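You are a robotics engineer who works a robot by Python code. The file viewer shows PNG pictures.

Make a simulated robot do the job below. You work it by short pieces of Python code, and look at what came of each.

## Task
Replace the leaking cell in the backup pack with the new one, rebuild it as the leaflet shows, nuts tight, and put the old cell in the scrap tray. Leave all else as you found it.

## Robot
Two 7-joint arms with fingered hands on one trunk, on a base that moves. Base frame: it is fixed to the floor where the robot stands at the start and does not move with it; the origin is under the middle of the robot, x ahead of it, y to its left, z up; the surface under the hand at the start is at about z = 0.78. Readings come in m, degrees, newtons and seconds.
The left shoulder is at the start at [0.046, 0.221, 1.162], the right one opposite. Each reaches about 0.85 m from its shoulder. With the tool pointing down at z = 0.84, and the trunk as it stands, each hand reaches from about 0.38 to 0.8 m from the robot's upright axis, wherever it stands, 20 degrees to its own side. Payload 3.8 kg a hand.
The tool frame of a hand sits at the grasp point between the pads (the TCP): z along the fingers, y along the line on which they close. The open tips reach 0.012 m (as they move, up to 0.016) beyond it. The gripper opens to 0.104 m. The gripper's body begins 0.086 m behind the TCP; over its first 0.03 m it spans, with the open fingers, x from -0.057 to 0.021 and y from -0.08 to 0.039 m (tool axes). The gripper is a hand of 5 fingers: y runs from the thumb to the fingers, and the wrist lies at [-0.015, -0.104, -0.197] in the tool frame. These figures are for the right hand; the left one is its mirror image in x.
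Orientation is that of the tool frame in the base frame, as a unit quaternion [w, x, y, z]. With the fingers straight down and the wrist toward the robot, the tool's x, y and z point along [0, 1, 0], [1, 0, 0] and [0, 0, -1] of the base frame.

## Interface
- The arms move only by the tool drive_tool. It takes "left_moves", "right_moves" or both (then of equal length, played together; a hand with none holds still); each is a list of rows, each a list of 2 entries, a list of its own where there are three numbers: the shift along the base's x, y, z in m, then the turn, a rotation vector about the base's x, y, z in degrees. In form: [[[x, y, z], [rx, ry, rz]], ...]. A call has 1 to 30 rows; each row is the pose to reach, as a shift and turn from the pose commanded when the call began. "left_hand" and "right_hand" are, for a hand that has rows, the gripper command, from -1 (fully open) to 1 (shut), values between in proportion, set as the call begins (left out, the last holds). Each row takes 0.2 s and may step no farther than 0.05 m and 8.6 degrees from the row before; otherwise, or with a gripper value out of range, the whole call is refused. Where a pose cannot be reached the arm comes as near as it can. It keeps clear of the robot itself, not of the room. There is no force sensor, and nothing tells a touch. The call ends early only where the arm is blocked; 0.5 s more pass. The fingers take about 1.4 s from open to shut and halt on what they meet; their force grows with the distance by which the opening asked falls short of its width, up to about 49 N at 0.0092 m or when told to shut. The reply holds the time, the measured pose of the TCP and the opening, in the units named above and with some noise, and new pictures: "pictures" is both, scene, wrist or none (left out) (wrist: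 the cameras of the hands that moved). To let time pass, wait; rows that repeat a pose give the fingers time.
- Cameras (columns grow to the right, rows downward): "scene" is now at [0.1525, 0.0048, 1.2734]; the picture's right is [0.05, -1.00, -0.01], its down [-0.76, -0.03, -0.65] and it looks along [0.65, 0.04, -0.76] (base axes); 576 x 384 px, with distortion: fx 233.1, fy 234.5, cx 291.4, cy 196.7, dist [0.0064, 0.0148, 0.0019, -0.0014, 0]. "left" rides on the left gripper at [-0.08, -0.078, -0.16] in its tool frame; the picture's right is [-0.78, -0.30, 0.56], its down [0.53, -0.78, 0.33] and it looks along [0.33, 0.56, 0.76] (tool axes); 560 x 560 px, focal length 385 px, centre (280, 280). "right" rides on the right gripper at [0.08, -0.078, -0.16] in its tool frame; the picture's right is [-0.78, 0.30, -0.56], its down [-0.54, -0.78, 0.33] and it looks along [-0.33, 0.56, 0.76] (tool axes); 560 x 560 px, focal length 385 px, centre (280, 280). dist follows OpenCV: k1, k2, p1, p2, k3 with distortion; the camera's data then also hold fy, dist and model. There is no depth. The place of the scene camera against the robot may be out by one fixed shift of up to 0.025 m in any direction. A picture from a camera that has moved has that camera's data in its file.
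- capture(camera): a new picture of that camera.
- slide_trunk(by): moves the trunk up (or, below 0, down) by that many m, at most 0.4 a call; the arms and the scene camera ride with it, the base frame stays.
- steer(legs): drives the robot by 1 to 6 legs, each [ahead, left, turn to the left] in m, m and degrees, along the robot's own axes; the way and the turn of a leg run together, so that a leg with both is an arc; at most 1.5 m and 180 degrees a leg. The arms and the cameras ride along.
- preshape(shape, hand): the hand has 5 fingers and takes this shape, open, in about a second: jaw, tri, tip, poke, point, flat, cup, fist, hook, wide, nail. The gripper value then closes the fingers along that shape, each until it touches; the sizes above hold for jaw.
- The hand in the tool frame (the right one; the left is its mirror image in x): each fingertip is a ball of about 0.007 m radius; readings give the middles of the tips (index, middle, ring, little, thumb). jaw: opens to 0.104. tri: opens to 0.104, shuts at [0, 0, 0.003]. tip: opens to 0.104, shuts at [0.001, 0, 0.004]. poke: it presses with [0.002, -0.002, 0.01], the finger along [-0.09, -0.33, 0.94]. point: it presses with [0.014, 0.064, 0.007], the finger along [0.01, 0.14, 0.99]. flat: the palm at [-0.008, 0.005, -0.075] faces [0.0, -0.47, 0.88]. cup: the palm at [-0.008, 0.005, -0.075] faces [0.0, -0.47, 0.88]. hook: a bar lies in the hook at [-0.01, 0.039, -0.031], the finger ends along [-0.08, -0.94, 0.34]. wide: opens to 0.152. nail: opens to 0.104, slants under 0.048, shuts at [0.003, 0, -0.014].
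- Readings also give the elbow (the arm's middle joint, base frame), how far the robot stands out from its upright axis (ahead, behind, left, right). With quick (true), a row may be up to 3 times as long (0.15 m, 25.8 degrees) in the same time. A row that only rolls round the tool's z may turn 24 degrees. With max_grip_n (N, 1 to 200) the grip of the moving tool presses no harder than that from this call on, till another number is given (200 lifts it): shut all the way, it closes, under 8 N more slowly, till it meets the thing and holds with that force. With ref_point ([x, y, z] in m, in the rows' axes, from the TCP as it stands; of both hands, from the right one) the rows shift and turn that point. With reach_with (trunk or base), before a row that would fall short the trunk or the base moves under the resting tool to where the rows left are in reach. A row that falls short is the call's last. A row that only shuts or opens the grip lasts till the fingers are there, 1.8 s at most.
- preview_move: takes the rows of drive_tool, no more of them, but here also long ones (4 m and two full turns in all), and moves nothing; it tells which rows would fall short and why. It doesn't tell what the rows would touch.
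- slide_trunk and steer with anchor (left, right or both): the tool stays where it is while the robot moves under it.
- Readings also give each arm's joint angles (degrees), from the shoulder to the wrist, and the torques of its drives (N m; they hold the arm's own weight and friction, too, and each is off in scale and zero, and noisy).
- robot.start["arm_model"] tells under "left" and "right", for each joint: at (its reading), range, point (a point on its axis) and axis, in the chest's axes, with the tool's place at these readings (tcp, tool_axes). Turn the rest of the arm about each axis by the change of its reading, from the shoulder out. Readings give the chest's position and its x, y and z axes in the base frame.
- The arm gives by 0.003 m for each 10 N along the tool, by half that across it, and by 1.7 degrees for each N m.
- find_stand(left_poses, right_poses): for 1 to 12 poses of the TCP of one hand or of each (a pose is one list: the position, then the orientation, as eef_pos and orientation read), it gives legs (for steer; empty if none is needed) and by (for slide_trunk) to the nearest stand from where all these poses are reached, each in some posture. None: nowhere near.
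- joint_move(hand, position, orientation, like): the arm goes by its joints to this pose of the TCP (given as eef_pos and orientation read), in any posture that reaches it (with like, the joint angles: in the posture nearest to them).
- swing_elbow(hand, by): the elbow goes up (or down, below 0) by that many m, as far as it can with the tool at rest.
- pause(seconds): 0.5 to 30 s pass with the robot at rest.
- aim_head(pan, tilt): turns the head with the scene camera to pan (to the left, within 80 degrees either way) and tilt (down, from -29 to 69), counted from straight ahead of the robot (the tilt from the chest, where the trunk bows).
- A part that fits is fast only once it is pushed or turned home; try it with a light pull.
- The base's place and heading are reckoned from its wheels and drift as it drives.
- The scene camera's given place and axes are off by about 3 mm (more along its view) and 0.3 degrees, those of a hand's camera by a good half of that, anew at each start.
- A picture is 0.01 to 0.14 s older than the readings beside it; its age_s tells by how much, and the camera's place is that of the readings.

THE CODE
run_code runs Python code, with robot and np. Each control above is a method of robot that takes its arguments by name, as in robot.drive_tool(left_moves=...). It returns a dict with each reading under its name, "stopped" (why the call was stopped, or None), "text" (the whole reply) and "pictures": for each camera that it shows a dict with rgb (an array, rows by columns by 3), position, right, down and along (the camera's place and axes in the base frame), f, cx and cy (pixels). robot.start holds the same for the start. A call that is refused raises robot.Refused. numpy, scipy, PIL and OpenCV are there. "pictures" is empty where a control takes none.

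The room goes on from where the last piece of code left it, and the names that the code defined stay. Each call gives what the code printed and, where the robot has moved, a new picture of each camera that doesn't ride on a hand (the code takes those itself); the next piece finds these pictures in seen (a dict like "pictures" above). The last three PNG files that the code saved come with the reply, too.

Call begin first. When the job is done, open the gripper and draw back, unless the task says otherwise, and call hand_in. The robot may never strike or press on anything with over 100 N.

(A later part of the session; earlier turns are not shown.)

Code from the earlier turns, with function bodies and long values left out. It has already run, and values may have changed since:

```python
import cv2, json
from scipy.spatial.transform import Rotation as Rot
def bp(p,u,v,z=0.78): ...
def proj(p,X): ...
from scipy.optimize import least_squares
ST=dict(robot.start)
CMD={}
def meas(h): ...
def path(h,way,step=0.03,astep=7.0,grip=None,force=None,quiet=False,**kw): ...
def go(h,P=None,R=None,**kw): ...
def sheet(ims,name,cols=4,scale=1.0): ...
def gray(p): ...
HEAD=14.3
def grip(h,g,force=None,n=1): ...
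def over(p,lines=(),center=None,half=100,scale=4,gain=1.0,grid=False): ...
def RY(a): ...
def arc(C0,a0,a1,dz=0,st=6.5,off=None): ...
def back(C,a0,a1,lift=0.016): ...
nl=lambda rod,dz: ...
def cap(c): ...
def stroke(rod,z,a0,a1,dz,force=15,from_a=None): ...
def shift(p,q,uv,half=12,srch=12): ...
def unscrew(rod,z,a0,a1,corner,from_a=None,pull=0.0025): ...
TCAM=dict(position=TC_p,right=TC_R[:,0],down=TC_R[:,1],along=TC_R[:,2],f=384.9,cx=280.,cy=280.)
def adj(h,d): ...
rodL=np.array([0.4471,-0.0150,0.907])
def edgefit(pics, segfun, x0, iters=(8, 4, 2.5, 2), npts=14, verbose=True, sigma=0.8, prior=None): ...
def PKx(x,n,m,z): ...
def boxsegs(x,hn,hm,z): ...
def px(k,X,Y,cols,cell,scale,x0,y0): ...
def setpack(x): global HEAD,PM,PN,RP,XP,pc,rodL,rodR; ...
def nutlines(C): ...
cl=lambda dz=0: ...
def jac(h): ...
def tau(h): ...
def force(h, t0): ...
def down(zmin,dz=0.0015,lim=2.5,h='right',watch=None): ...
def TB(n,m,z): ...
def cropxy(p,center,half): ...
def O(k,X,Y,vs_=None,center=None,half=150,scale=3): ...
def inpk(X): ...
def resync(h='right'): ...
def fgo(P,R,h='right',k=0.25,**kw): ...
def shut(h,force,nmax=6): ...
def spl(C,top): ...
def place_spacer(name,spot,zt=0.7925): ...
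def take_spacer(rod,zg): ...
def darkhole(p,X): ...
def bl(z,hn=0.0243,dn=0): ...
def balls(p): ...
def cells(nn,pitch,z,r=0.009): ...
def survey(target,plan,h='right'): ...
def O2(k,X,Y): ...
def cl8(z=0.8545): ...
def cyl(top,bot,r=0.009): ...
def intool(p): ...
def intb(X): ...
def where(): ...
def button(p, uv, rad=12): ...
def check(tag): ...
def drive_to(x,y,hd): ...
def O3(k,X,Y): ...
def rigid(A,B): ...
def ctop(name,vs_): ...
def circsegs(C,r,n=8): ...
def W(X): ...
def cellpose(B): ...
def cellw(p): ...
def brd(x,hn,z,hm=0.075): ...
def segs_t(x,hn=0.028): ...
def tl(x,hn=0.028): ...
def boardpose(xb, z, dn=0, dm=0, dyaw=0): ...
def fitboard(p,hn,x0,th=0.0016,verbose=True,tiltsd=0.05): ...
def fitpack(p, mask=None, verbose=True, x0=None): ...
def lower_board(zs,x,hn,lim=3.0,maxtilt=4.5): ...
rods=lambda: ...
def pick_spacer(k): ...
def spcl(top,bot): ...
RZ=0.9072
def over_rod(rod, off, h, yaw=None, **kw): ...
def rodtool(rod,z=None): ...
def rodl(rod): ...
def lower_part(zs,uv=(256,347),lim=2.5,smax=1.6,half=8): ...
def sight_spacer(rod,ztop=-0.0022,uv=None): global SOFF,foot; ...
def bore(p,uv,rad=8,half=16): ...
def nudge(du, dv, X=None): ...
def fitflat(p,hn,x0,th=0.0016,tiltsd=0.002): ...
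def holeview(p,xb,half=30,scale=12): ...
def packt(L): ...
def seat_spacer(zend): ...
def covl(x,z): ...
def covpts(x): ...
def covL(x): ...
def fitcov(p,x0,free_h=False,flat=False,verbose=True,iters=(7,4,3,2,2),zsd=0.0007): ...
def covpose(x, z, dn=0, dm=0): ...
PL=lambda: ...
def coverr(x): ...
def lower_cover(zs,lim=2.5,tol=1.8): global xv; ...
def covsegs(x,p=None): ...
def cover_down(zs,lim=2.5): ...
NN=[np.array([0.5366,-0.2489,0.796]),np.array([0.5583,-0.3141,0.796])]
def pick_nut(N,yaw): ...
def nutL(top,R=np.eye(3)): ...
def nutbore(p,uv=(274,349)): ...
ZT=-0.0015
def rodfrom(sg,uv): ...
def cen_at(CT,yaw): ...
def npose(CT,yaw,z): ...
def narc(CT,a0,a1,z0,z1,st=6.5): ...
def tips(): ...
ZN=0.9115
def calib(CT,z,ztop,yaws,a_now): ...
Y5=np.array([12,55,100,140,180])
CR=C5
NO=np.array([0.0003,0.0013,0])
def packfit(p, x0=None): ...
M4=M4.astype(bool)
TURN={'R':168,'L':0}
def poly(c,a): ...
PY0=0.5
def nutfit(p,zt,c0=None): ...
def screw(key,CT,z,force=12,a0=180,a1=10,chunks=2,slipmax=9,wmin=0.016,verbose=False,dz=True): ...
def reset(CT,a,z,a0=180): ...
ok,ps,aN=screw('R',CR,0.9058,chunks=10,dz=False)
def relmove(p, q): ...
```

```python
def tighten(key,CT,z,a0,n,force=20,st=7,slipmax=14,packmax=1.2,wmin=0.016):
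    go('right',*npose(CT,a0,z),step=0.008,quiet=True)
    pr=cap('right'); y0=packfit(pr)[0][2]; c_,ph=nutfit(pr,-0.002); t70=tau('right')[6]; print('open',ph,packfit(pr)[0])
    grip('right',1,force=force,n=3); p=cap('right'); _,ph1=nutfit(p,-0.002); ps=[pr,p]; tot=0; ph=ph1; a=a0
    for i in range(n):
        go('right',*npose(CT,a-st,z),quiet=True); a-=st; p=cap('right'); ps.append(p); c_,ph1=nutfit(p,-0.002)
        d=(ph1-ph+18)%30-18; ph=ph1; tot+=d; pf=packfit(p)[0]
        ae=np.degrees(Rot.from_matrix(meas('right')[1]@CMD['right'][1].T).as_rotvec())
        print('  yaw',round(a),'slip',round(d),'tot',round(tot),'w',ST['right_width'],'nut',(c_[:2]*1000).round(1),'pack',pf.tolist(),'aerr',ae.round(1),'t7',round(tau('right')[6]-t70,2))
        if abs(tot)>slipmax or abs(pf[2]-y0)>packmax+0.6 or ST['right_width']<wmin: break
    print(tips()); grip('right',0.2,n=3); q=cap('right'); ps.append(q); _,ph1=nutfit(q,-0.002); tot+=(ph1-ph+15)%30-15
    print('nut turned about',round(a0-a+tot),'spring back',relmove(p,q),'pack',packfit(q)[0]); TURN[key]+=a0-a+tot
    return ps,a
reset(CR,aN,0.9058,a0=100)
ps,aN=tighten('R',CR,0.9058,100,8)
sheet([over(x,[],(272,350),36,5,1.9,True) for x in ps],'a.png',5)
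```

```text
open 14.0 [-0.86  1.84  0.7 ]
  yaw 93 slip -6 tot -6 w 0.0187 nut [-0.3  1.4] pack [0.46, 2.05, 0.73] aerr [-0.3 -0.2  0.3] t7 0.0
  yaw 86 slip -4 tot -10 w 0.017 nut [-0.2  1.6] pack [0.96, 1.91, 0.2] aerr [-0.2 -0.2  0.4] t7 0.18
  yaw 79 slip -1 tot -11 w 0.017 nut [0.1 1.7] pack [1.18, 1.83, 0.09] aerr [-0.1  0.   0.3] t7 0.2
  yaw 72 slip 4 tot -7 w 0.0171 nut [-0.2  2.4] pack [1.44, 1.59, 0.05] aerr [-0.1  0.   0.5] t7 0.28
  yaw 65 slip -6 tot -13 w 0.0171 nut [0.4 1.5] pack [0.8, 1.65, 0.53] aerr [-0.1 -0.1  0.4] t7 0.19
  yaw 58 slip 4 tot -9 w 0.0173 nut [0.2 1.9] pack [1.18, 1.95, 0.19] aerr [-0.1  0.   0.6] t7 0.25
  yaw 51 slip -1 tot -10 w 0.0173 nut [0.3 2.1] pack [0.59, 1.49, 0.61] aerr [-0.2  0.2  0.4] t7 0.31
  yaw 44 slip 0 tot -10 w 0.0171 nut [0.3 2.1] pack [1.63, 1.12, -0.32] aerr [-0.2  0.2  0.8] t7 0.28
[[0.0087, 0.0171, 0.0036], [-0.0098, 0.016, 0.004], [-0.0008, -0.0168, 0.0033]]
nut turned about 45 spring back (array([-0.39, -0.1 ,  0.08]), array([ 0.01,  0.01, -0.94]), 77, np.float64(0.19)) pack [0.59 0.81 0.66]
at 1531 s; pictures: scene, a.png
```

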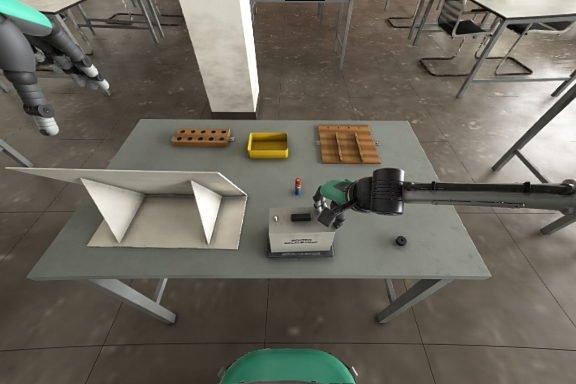

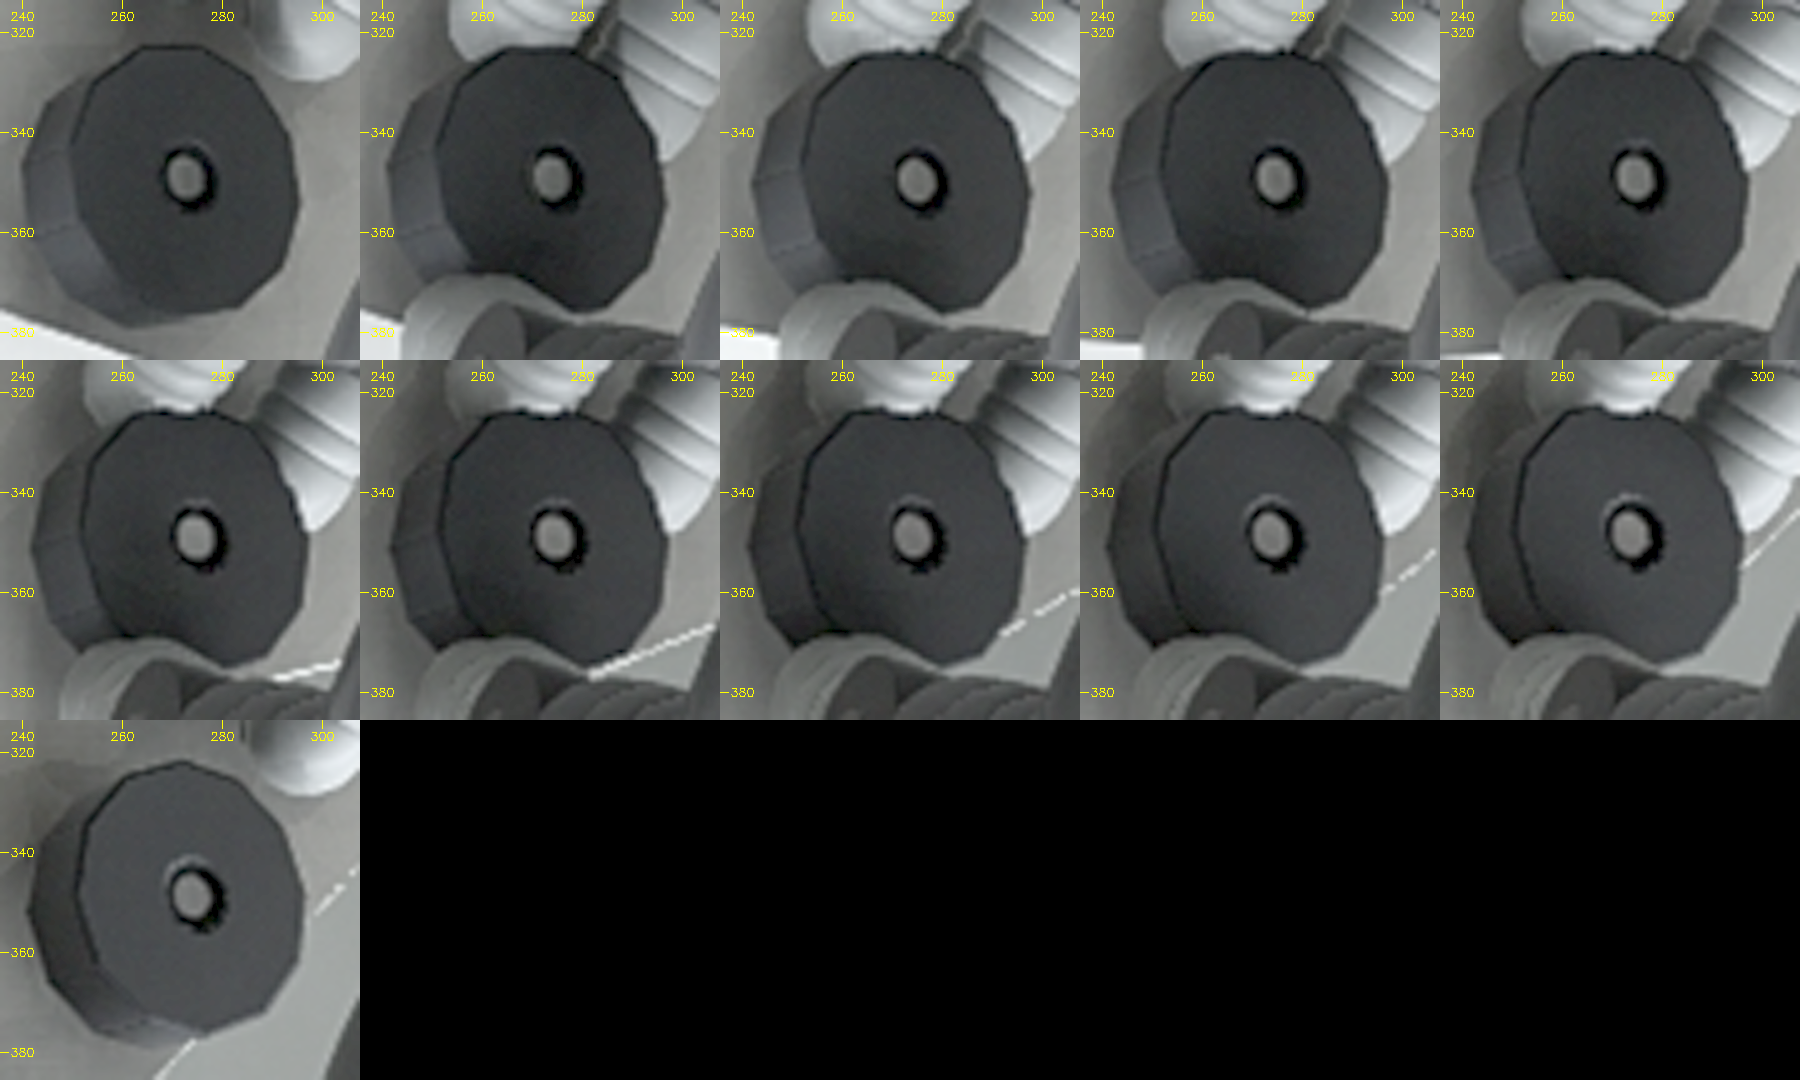

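```python
reset(CR,aN,0.9058,a0=100)
ps,aN=tighten('R',CR,0.9058,100,7,st=6,slipmax=17)
sheet([over(x,[],(272,350),36,5,1.9,True) for x in ps],'a.png',5)
```

```text
open 27.0 [-0.45 -0.45  0.85]
  yaw 94 slip -7 tot -7 w 0.0168 nut [-0.1  0.4] pack [-0.01, -1.14, 1.06] aerr [ 0.4 -0.2  0.4] t7 0.06
  yaw 88 slip -7 tot -14 w 0.0167 nut [-0.6  0.7] pack [0.74, -0.36, 0.79] aerr [ 0.2 -0.1  0.3] t7 0.18
  yaw 82 slip -4 tot -18 w 0.0168 nut [-1.4  1.1] pack [1.27, 0.06, 0.82] aerr [0.  0.  0.4] t7 0.24
[[0.0084, 0.015, 0.0043], [-0.0086, 0.017, 0.0034], [-0.0049, -0.0168, 0.0017]]
nut turned about -1 spring back (array([ 1.03, -0.01,  0.48]), array([-0.06,  0.07, -0.38]), 75, np.float64(0.21)) pack [-0.31  0.32  1.28]
at 1541 s; pictures: scene, a.png
```

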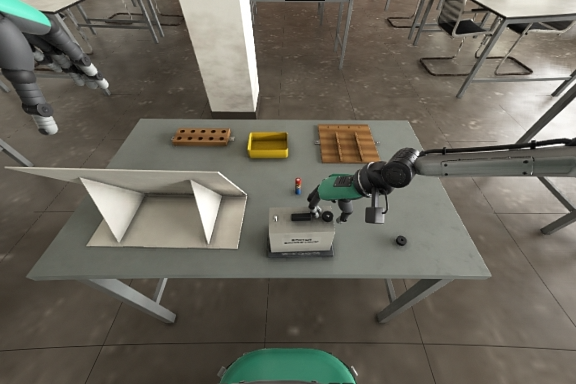

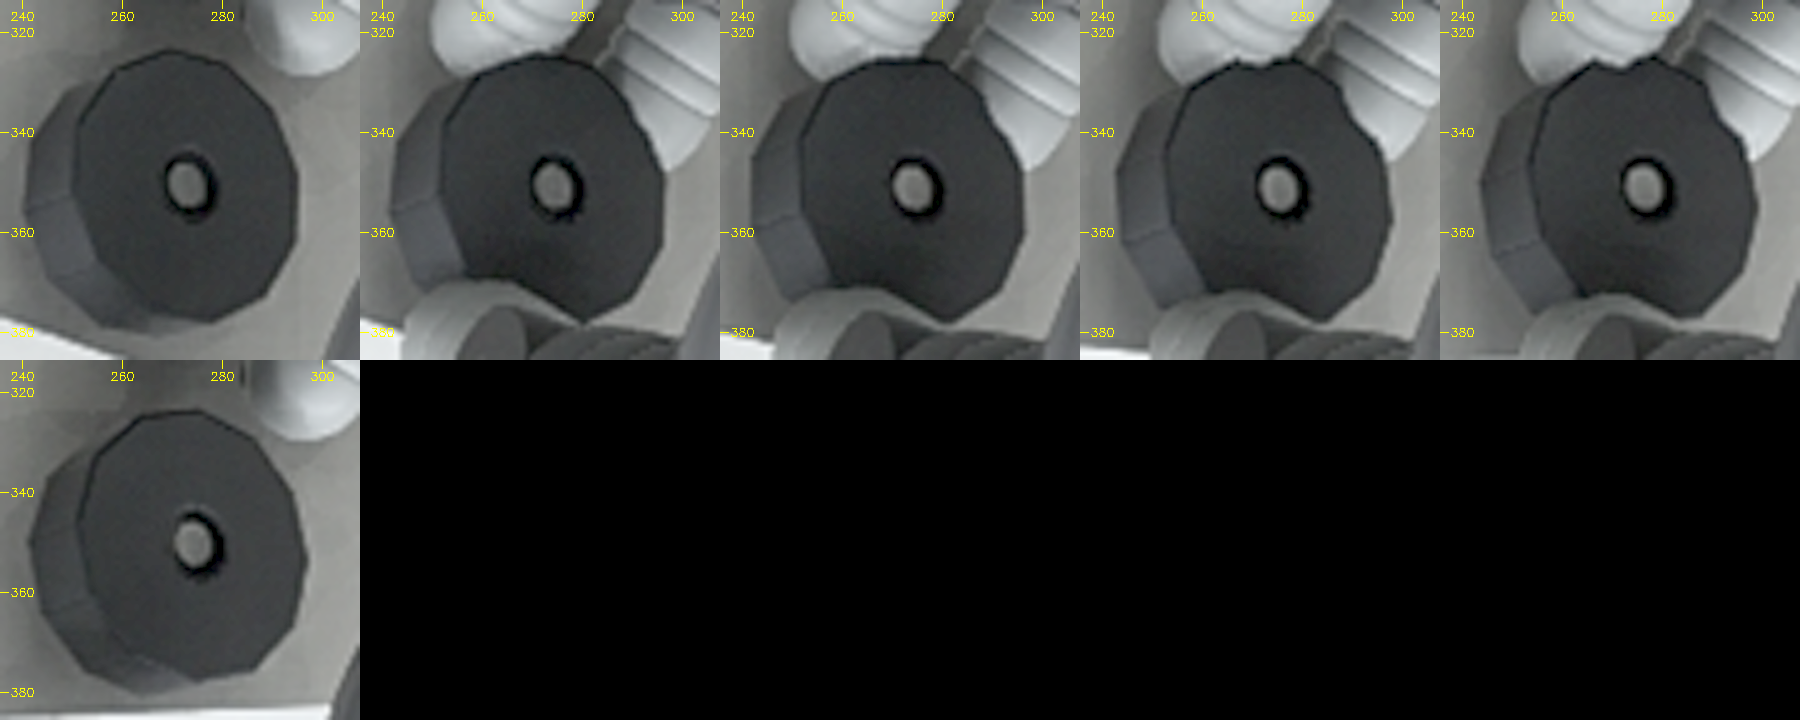

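```python
go('right',*npose(CR,aN,0.93),step=0.008,quiet=True)
fgo(CMD['right'][0]*[1,1,0]+[0,0,0.96],RY(HEAD+20),quiet=True)
pn=pick_nut(NN[1],HEAD+20)
sheet([over(p,[],(270,352),45,7,1.9,True) for p in pn],'b.png',3); print([nutbore(p) for p in pn])
fgo(CMD['right'][0]*[1,1,0]+[0,0,0.965],RY(HEAD+20),quiet=True)
NOFF=bp(TCAM,*nutbore(cap('right')),ZT); foot=NOFF+[0,0,0.015]
over_rod(rodL,foot,0.044,yaw=HEAD+20,quiet=True)
ims=[]; SG=[]; last=HEAD+20
for yaw in (20,100,180):
    path('right',arc(np.array([rodL[0],rodL[1],RZ+0.036]),last,yaw,off=foot),quiet=True); last=yaw
    over_rod(rodL,foot,0.036,yaw=yaw); p=cap('right'); print(nutbore(p),proj(TCAM,rodtool(rodL))); SG.append((p,CMD['right']))
    ims.append(over(intool(p),rodl(rodL)[:2]+nutL(NOFF)[1:],(236,362),26,12,1.3,True))
sheet(ims,'a.png',3)
```

```text
right at [ 0.5564 -0.3136  0.7958] err [-1.5892  0.1083  1.3   ] aerr [0.3 0.1 0.1] w 0.0419 q [71.1, 69.0, -116.4, 95.1, 37.0, -11.9, 47.3]
shut 1 0.0199 [[0.0092, 0.0129, 0.0042], [-0.0076, 0.0138, 0.0044], [-0.0252, -0.0051, -0.0645], [-0.0367, -0.006, -0.0698], [-0.0005, -0.0204, 0.0027]]
[[0.0092, 0.0129, 0.0042], [-0.0076, 0.0138, 0.0044], [-0.0252, -0.0051, -0.0645], [-0.0364, -0.0061, -0.07], [-0.0005, -0.0204, 0.0027]]
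[array([275.3454, 351.461 ]), array([274.9169, 355.9379]), array([275.0108, 355.9213])]
right at [0.4595 0.029  0.9559] err [ 0.2301  0.8025 -0.8   ] aerr [ 0.2 -0.1 -0. ] w 0.0205 q [83.5, 22.6, -104.0, 108.2, 39.0, -76.0, 94.5]
[275.7632 355.6722] [228.4423 371.3797]
right at [0.4574 0.027  0.9561] err [-0.059  -0.6197 -0.6   ] aerr [ 0.1 -0.2  0.2] w 0.0193 q [87.7, 30.7, -107.0, 94.7, 102.8, -37.0, -29.1]
[274.9015 355.9796] [228.2985 370.7888]
right at [0.4581 0.0257 0.9561] err [ 0.3863 -0.036  -0.6   ] aerr [ 0.2  0.1 -0.2] w 0.0193 q [80.1, 3.1, -95.7, 50.2, 118.5, -94.5, -117.1]
[273.7866 355.0655] [228.2238 370.8385]
at 1566 s; pictures: scene, b.png, a.png
```

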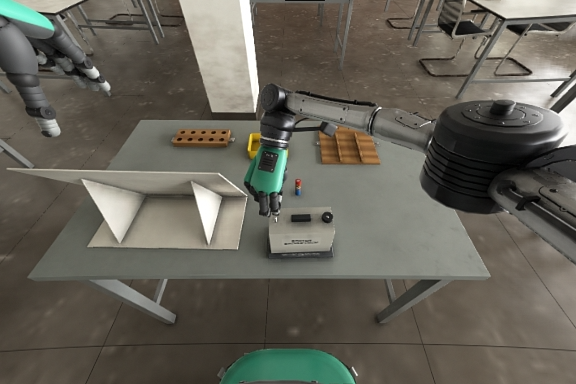

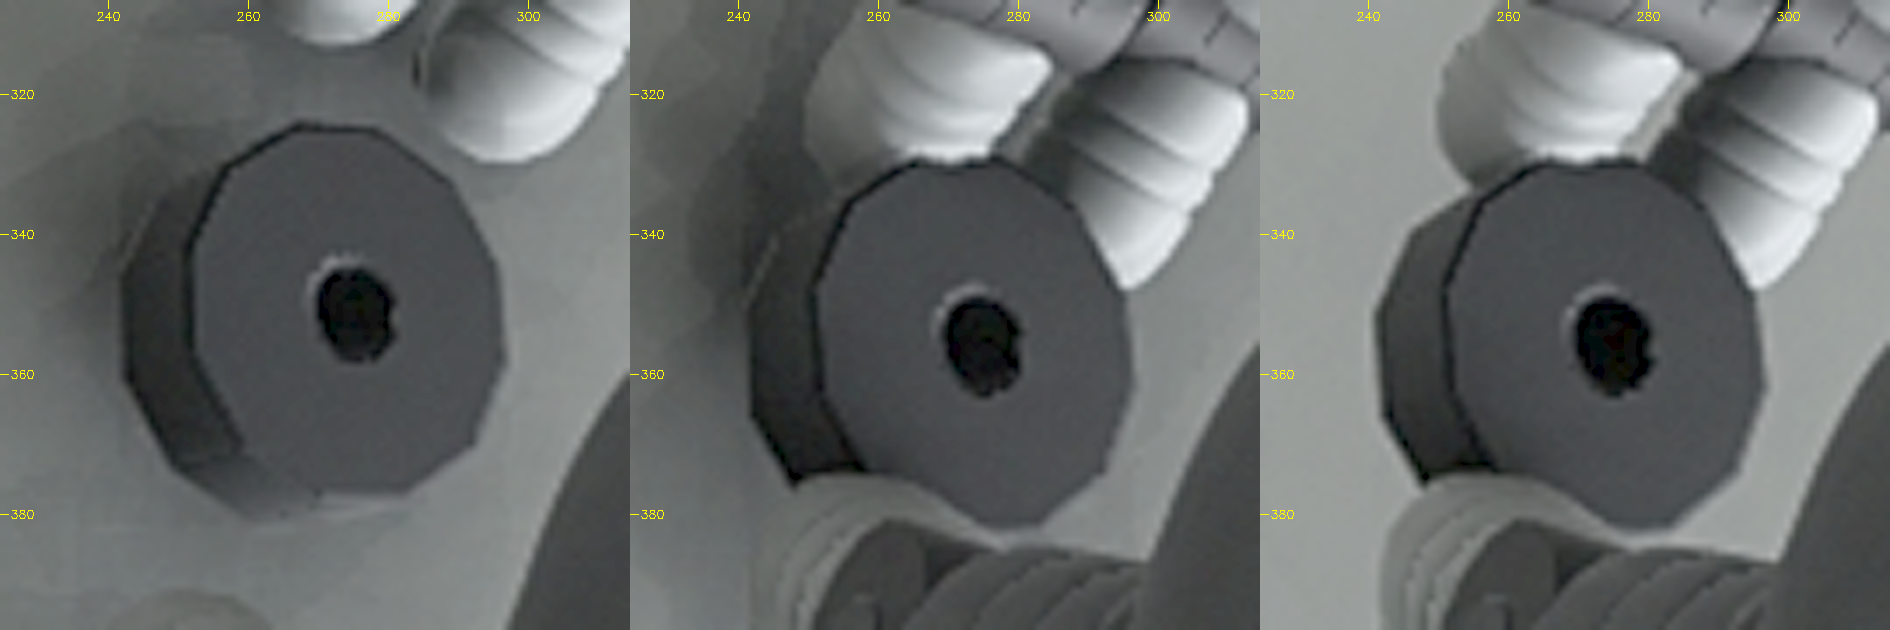

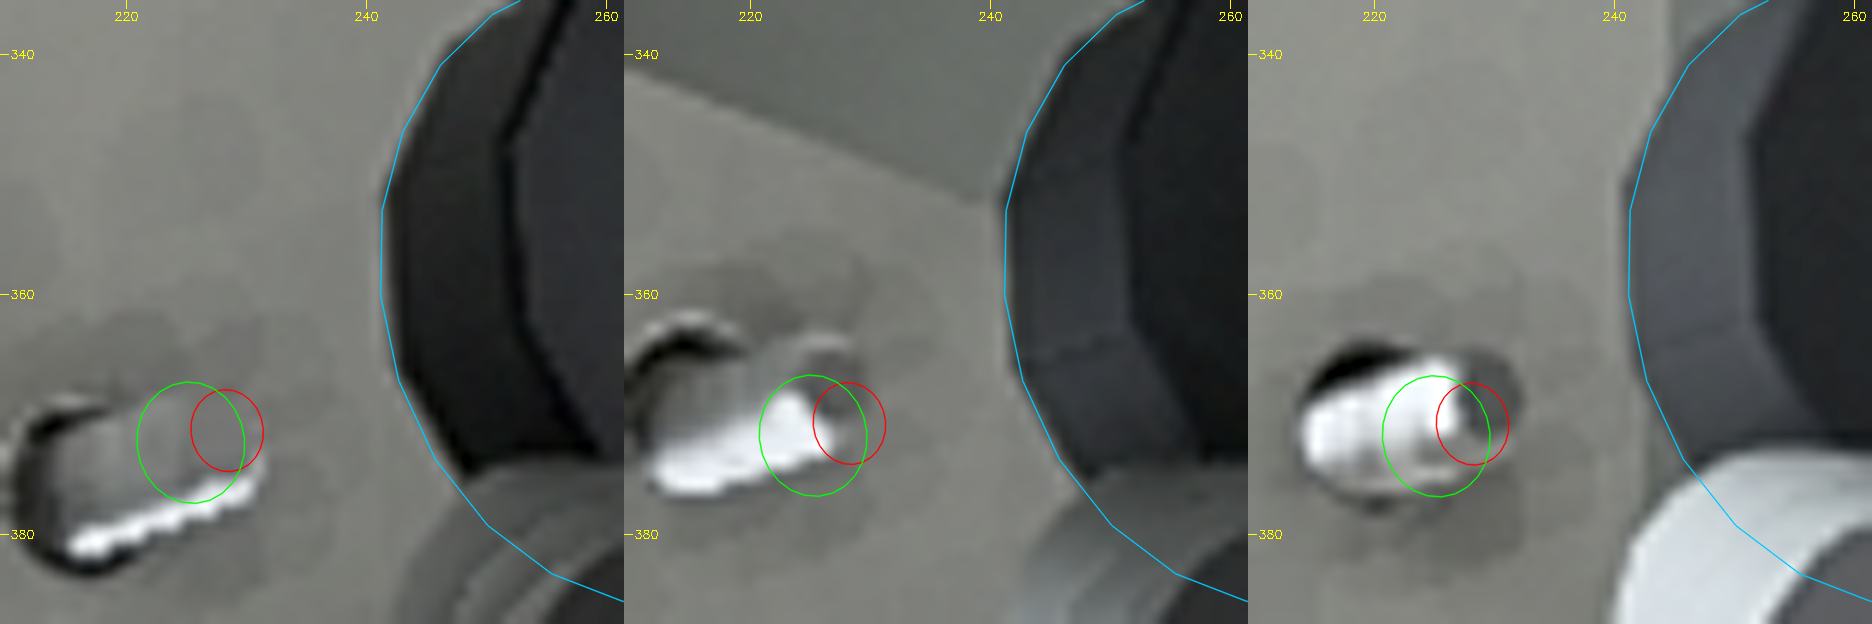

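```python
C3=np.array([rodfrom(s_,uv) for s_,uv in zip(SG,[(227.6,371.6),(227.0,368.2),(229.3,368.4)])])
print([(inpk(c_)-[0,0.065,0])[:2].round(4)*1000 for c_ in C3])
CL=np.stack([np.interp(Y5,[20,100,180],C3[:,i]) for i in range(3)],1)
p=cap('right'); b_=nutbore(p,(274,355)); print(b_,nutfit(p,ZT,c0=np.array([-0.001,-0.002,ZT])))
NOFF=bp(TCAM,*b_,ZT); foot=NOFF+[0,0,0.015]; print(NOFF)
over_rod(cen_at(CL,180),foot,0.022,yaw=180,step=0.007); p=cap('right'); L=rodl(cen_at(CL,180))
im=[over(intool(p),L[:2]+nutL(NOFF)[1:],(246,362),36,12,1.3,True)]
over_rod(cen_at(CL,180),foot,0.003,yaw=180,step=0.006); p=cap('right'); L=rodl(cen_at(CL,180)); print(nutbore(p,(274,355)),proj(TCAM,NOFF))
im.append(over(intool(p),L+nutL(NOFF)[1:],(256,362),36,12,1.5,True)); sheet(im,'a.png',2)
```

```text
[array([-0.4,  0.4]), array([-1.2,  1.2]), array([-1.5,  0.6])]
[273.8258 355.0554] (array([-0.001 , -0.0012, -0.0015]), np.float64(19.0))
[-0.0005 -0.0011 -0.0015]
right at [0.4558 0.0258 0.9418] err [-0.2153 -0.6084 -0.9   ] aerr [-0.1  0.1  0.2] w 0.0193 q [79.9, 2.1, -98.3, 48.8, 119.9, -93.2, -118.7]
right at [0.4578 0.0269 0.9244] err [1.7847 0.4916 0.7   ] aerr [-0.1  0.1  0.2] w 0.0191 q [77.8, 0.5, -98.5, 45.3, 118.6, -92.7, -120.7]
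[274.3056 355.1333] [273.8258 355.0554]
at 1568 s; pictures: scene, a.png
```

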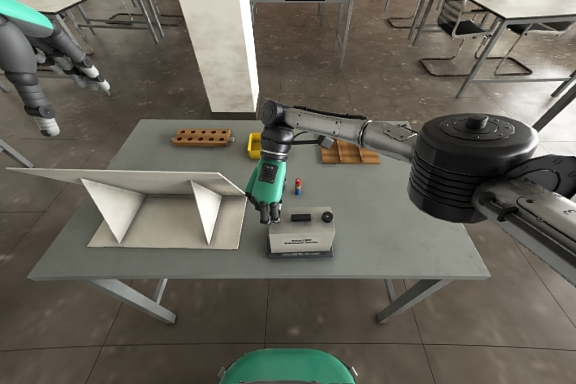

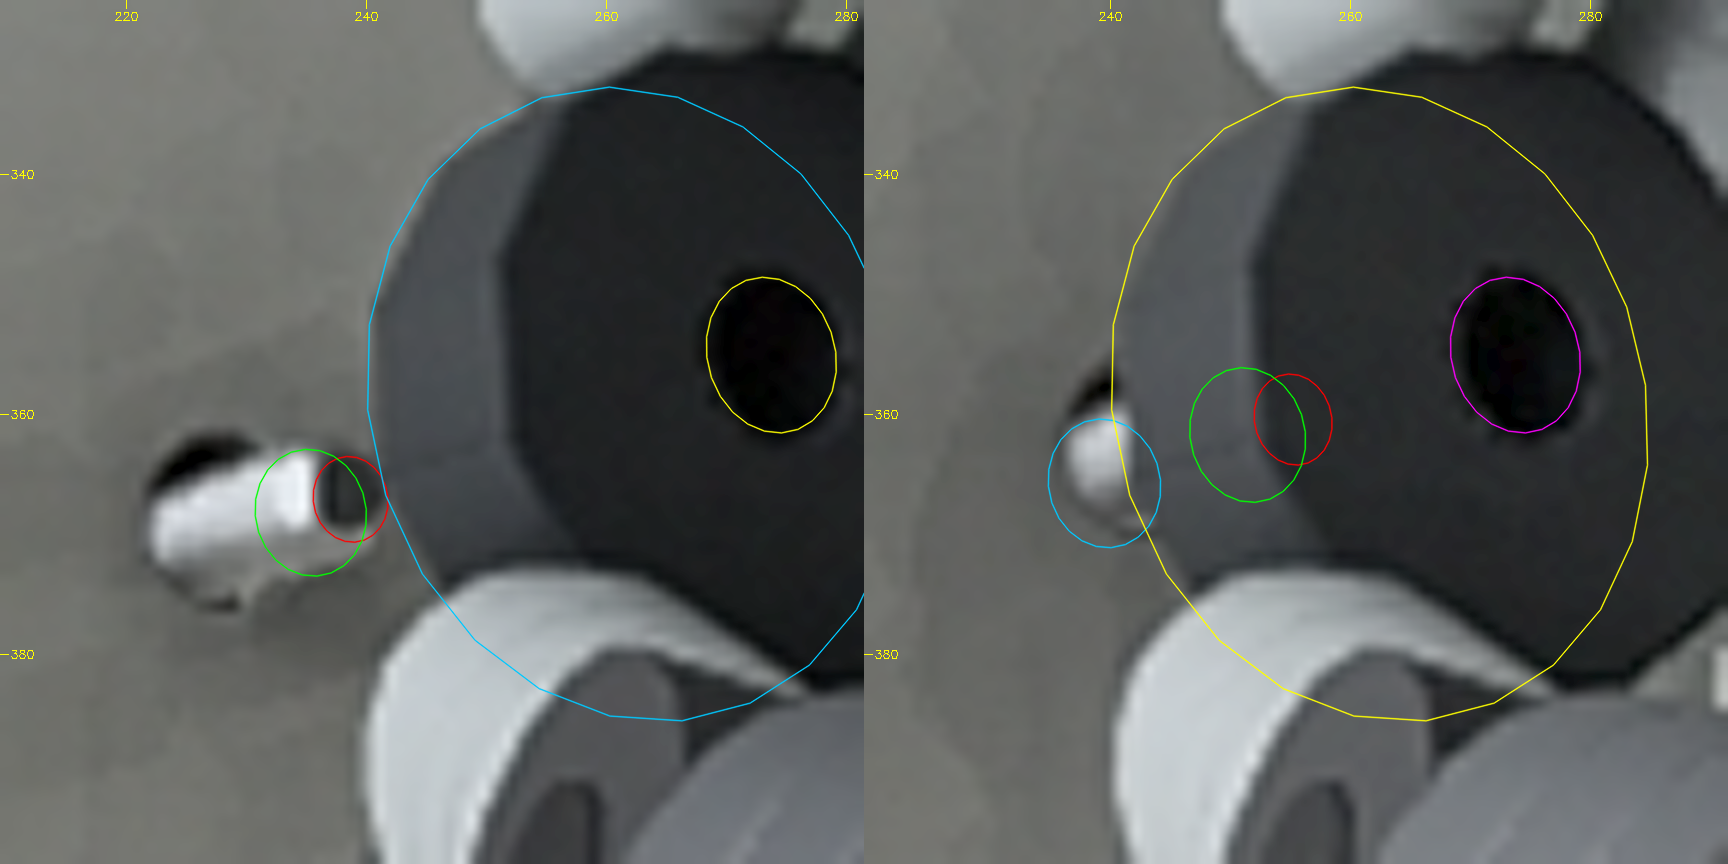

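```python
d_=nudge(0.0,-0.9); CL[-1]+=d_
z0=CMD['right'][0][2]
ok,wt=lower_part(z0-0.0015*np.arange(1,11),uv=(256,346),smax=2.0,lim=2.5,half=12)
sheet([over(x,[],(268,356),36,6,1.9,True) for x in wt],'a.png',4)
```

```text
nudge n,m -0.47 -0.03
0.9224 F [ 0.  -0.1 -0.2] shift [0.  0.2] 1.0 0.0188
0.9209 F [-0.1 -0.1 -0.5] shift [-0.1  0.2] 1.0 0.0189
0.9194 F [-0.3 -0.  -1.7] shift [-0.9  0.8] 0.99 0.019
0.9179 F [ 0.1  0.2 -0.4] shift [-1.1  0.4] 0.99 0.019
0.9164 F [-0.1  0.4 -0.6] shift [-0.8  0.7] 0.98 0.019
0.9149 F [-0.1  0.3 -0.4] shift [-0.8  1. ] 0.98 0.019
0.9134 F [ 0.   0.5 -0.8] shift [0.  1.1] 0.98 0.0193
0.9119 F [ 0.3  0.8 -0. ] shift [0.2 1.2] 0.96 0.0194
0.9104 F [0.4 0.7 0.3] shift [-0.7  0.5] 0.95 0.0198
0.9089 F [-0.3  1.1 -2.9] shift [-0.7  0.5] 0.95 0.0198
halt
at 1574 s; pictures: scene, a.png
```

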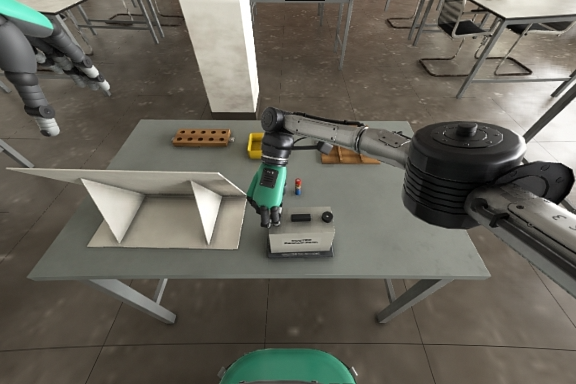

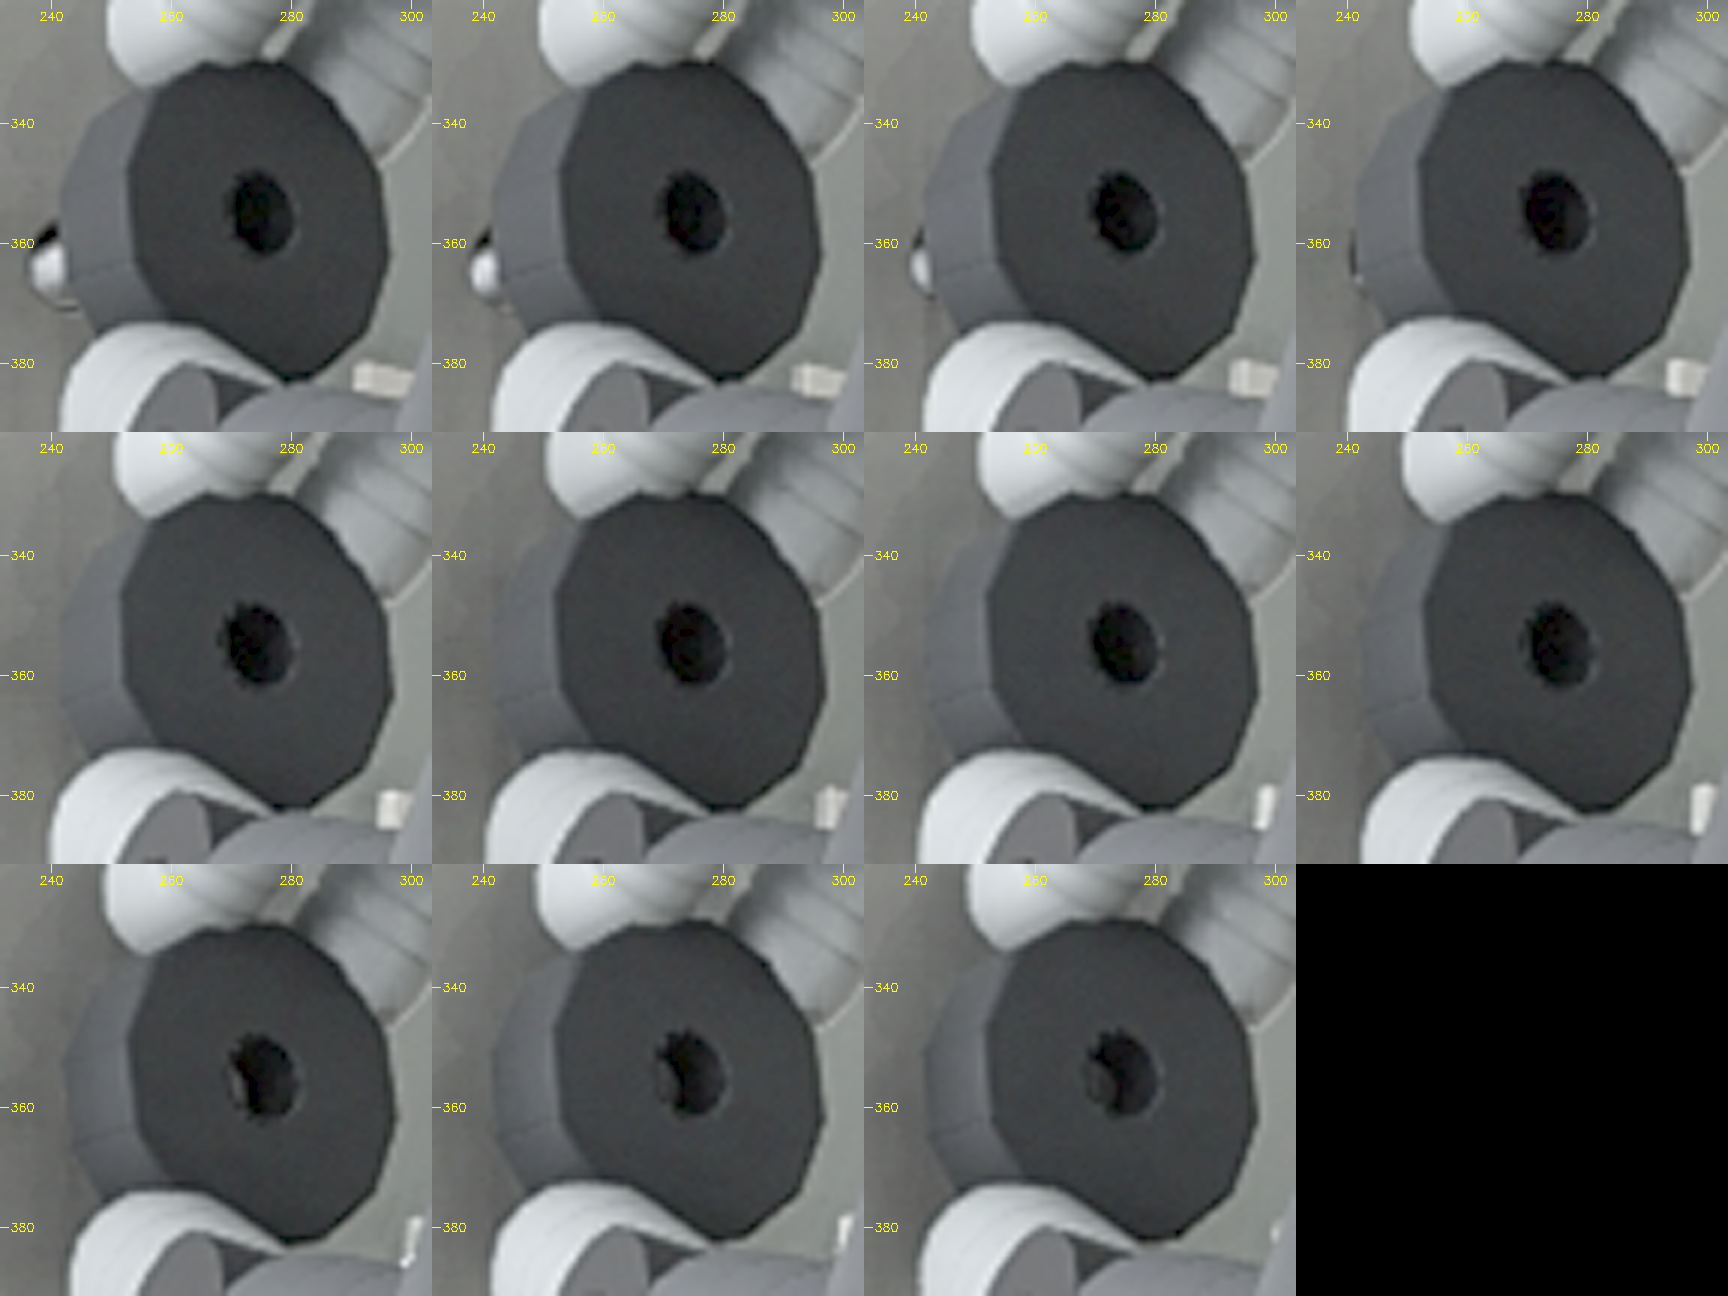

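```python
NO_STD=NO.copy(); NO=NOFF*[1,1,0]
grip('right',1,force=12,n=1); p0=cap('right')
path('right',narc(CL,180,100,0.9089,0.9087)); p1=cap('right'); print(tips())
path('right',narc(CL,100,20,0.9087,0.9085)); p2=cap('right'); print(tips())
grip('right',0.2,n=2); p3=cap('right'); TURN['L']=160
print([nutfit(p,-0.002) for p in (p0,p1,p2,p3)])
sheet([over(x,[],(272,354),40,6,1.9,True) for x in (p0,p1,p2,p3)],'a.png',4)
go('right',*npose(CL,20,0.9225),quiet=True); NO=NO_STD.copy()
def calib(CT,z,ztop,yaws,a_now):
    out=[]
    for y in yaws:
        path('right',narc(CT,a_now,y,z,z,st=8.3),astep=8.5,quiet=True)
        a_now=y; p=cap('right'); P,R=CMD['right']; c_,_=nutfit(p,z-ztop); X=P+R@c_; out.append(X)
        print(y,((X-cen_at(CT,y))[:2]*1000).round(2),'meas err',((meas('right')[0]-P)*1000).round(1))
    return np.array(out)
C5=calib(CL,0.9225,ZN,[20,55,100,140,180],20)
print([(inpk(c_)-[0,0.065,0])[:2].round(4)*1000 for c_ in C5])
```

```text
right at [0.4561 0.0287 0.9098] err [-0.4166  0.1662  1.1   ] aerr [0.  0.  0.1] w 0.0194 q [84.6, 28.2, -110.2, 90.8, 102.8, -32.7, -31.7]
[[0.0094, 0.012, 0.0039], [-0.0085, 0.0151, 0.0036], [0.0003, -0.02, 0.0016]]
right at [0.4596 0.0283 0.9097] err [0.6313 0.3421 1.2   ] aerr [ 0.2 -0.1 -0. ] w 0.0175 q [76.6, 21.6, -104.6, 104.0, 32.2, -73.9, 94.9]
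[[0.0076, 0.0129, 0.004], [-0.0094, 0.015, 0.004], [-0.0002, -0.0197, 0.0036]]
[(array([-0.001 , -0.0008, -0.002 ]), np.float64(18.0)), (array([-0.0015, -0.0013, -0.002 ]), np.float64(14.0)), (array([-0.0022, -0.0007, -0.002 ]), np.float64(15.0)), (array([-0.0017, -0.0001, -0.002 ]), np.float64(16.0))]
20 [ 0.68 -0.61] meas err [ 0.3 -0.6 -0.4]
55 [-0.06 -0.26] meas err [0.6 0.3 1.5]
100 [-0.18  0.85] meas err [0.5 0.3 1.1]
140 [ 0.75 -0.24] meas err [-0.1  1.2 -1. ]
180 [ 1.02 -0.24] meas err [ 0.6  0.7 -0.6]
[array([ 0. , -0.3]), array([-0.9,  0.5]), array([-1.1,  2.1]), array([-0.7,  0.4]), array([-1.1, -0. ])]
at 1589 s; pictures: scene, a.png
```

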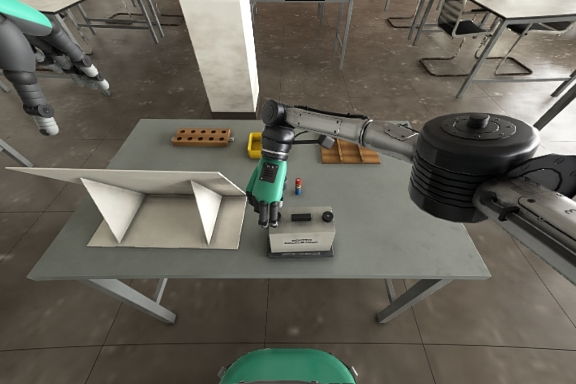

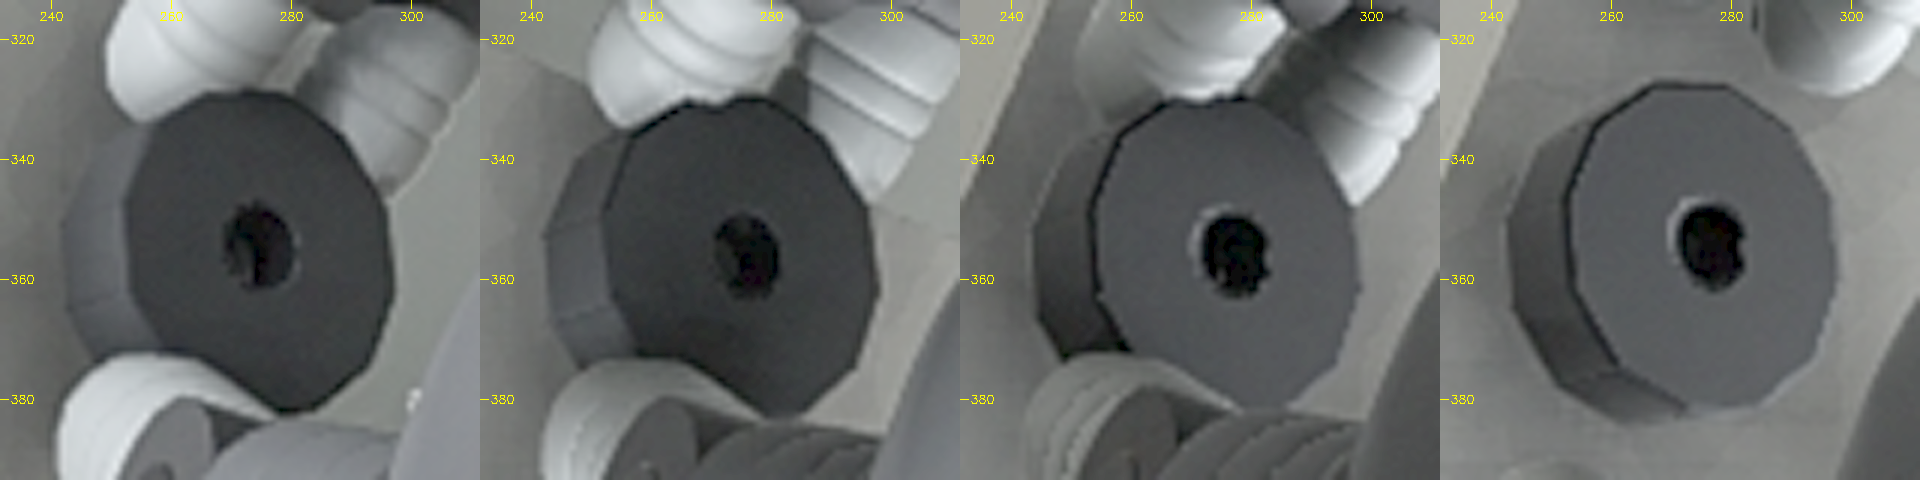

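```python
CL=(CL+C5)/2; PY0=0.5
allp=[]
for k in range(4):
    z=max(0.9093-0.001*TURN['L']/360,0.9058)
    ok,ps,aN=screw('L',CL,z,a1=20,chunks=2,slipmax=10); allp+=ps
    if not ok: break
sheet([over(x,[],(272,350),36,6,1.9,True) for x in allp],'a.png',4)
```

```text
yaw 100 slip -2 tot -2 w 0.0195 nut [0.3 1.3] pack [-1.19, 2.43, 0.89] aerr [0.  0.  0.1] t7 [0.37, 0.21, 0.2]
  yaw 20 slip 1 tot -1 w 0.0199 nut [0.4 1.5] pack [-1.0, 1.96, 0.59] aerr [0.2 0.  0.1] t7 [-0.29, 0.2, 0.13]
L turned 320 z 0.9089 [[0.0088, 0.0154, 0.0039], [-0.0097, 0.0144, 0.0044], [0.0009, -0.0179, 0.0031]]
  yaw 100 slip -3 tot -3 w 0.0198 nut [-1.1  0.9] pack [-0.01, 1.82, 0.86] aerr [ 0.1  0.  -0. ] t7 [0.13, 0.67, 0.03]
  yaw 20 slip -2 tot -5 w 0.0179 nut [-0.9  1.4] pack [-0.89, 1.07, 0.92] aerr [-0.  -0.3 -0.2] t7 [-0.13, -0.39, -0.13]
L turned 480 z 0.9084 [[0.0099, 0.0146, 0.0043], [-0.0091, 0.0171, 0.0039], [0.0002, -0.018, 0.0035]]
  yaw 100 slip -3 tot -3 w 0.0192 nut [0.4 1.5] pack [-1.18, 2.75, 1.11] aerr [ 0.1 -0.1 -0.2] t7 [0.54, 0.1, 0.22]
  yaw 20 slip 0 tot -3 w 0.0193 nut [0.3 2.1] pack [-0.99, 3.02, -0.06] aerr [ 0.3  0.2 -0. ] t7 [-0.59, 0.34, 0.16]
L turned 640 z 0.908 [[0.0088, 0.0171, 0.0045], [-0.0086, 0.0144, 0.0048], [0.0005, -0.0177, 0.002]]
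  yaw 100 slip -2 tot -2 w 0.0191 nut [-1.3  0.5] pack [0.23, 1.77, 1.03] aerr [ 0.  -0.2 -0. ] t7 [0.09, 0.55, -0.01]
  yaw 20 slip 0 tot -2 w 0.019 nut [-1.   1.2] pack [-0.94, 1.83, 0.54] aerr [ 0.2  0.  -0.2] t7 [-0.47, -0.47, -0.07]
L turned 800 z 0.9075 [[0.0092, 0.014, 0.0042], [-0.008, 0.0162, 0.0049], [-0.0002, -0.0174, 0.0019]]
at 1650 s; pictures: scene, a.png
```

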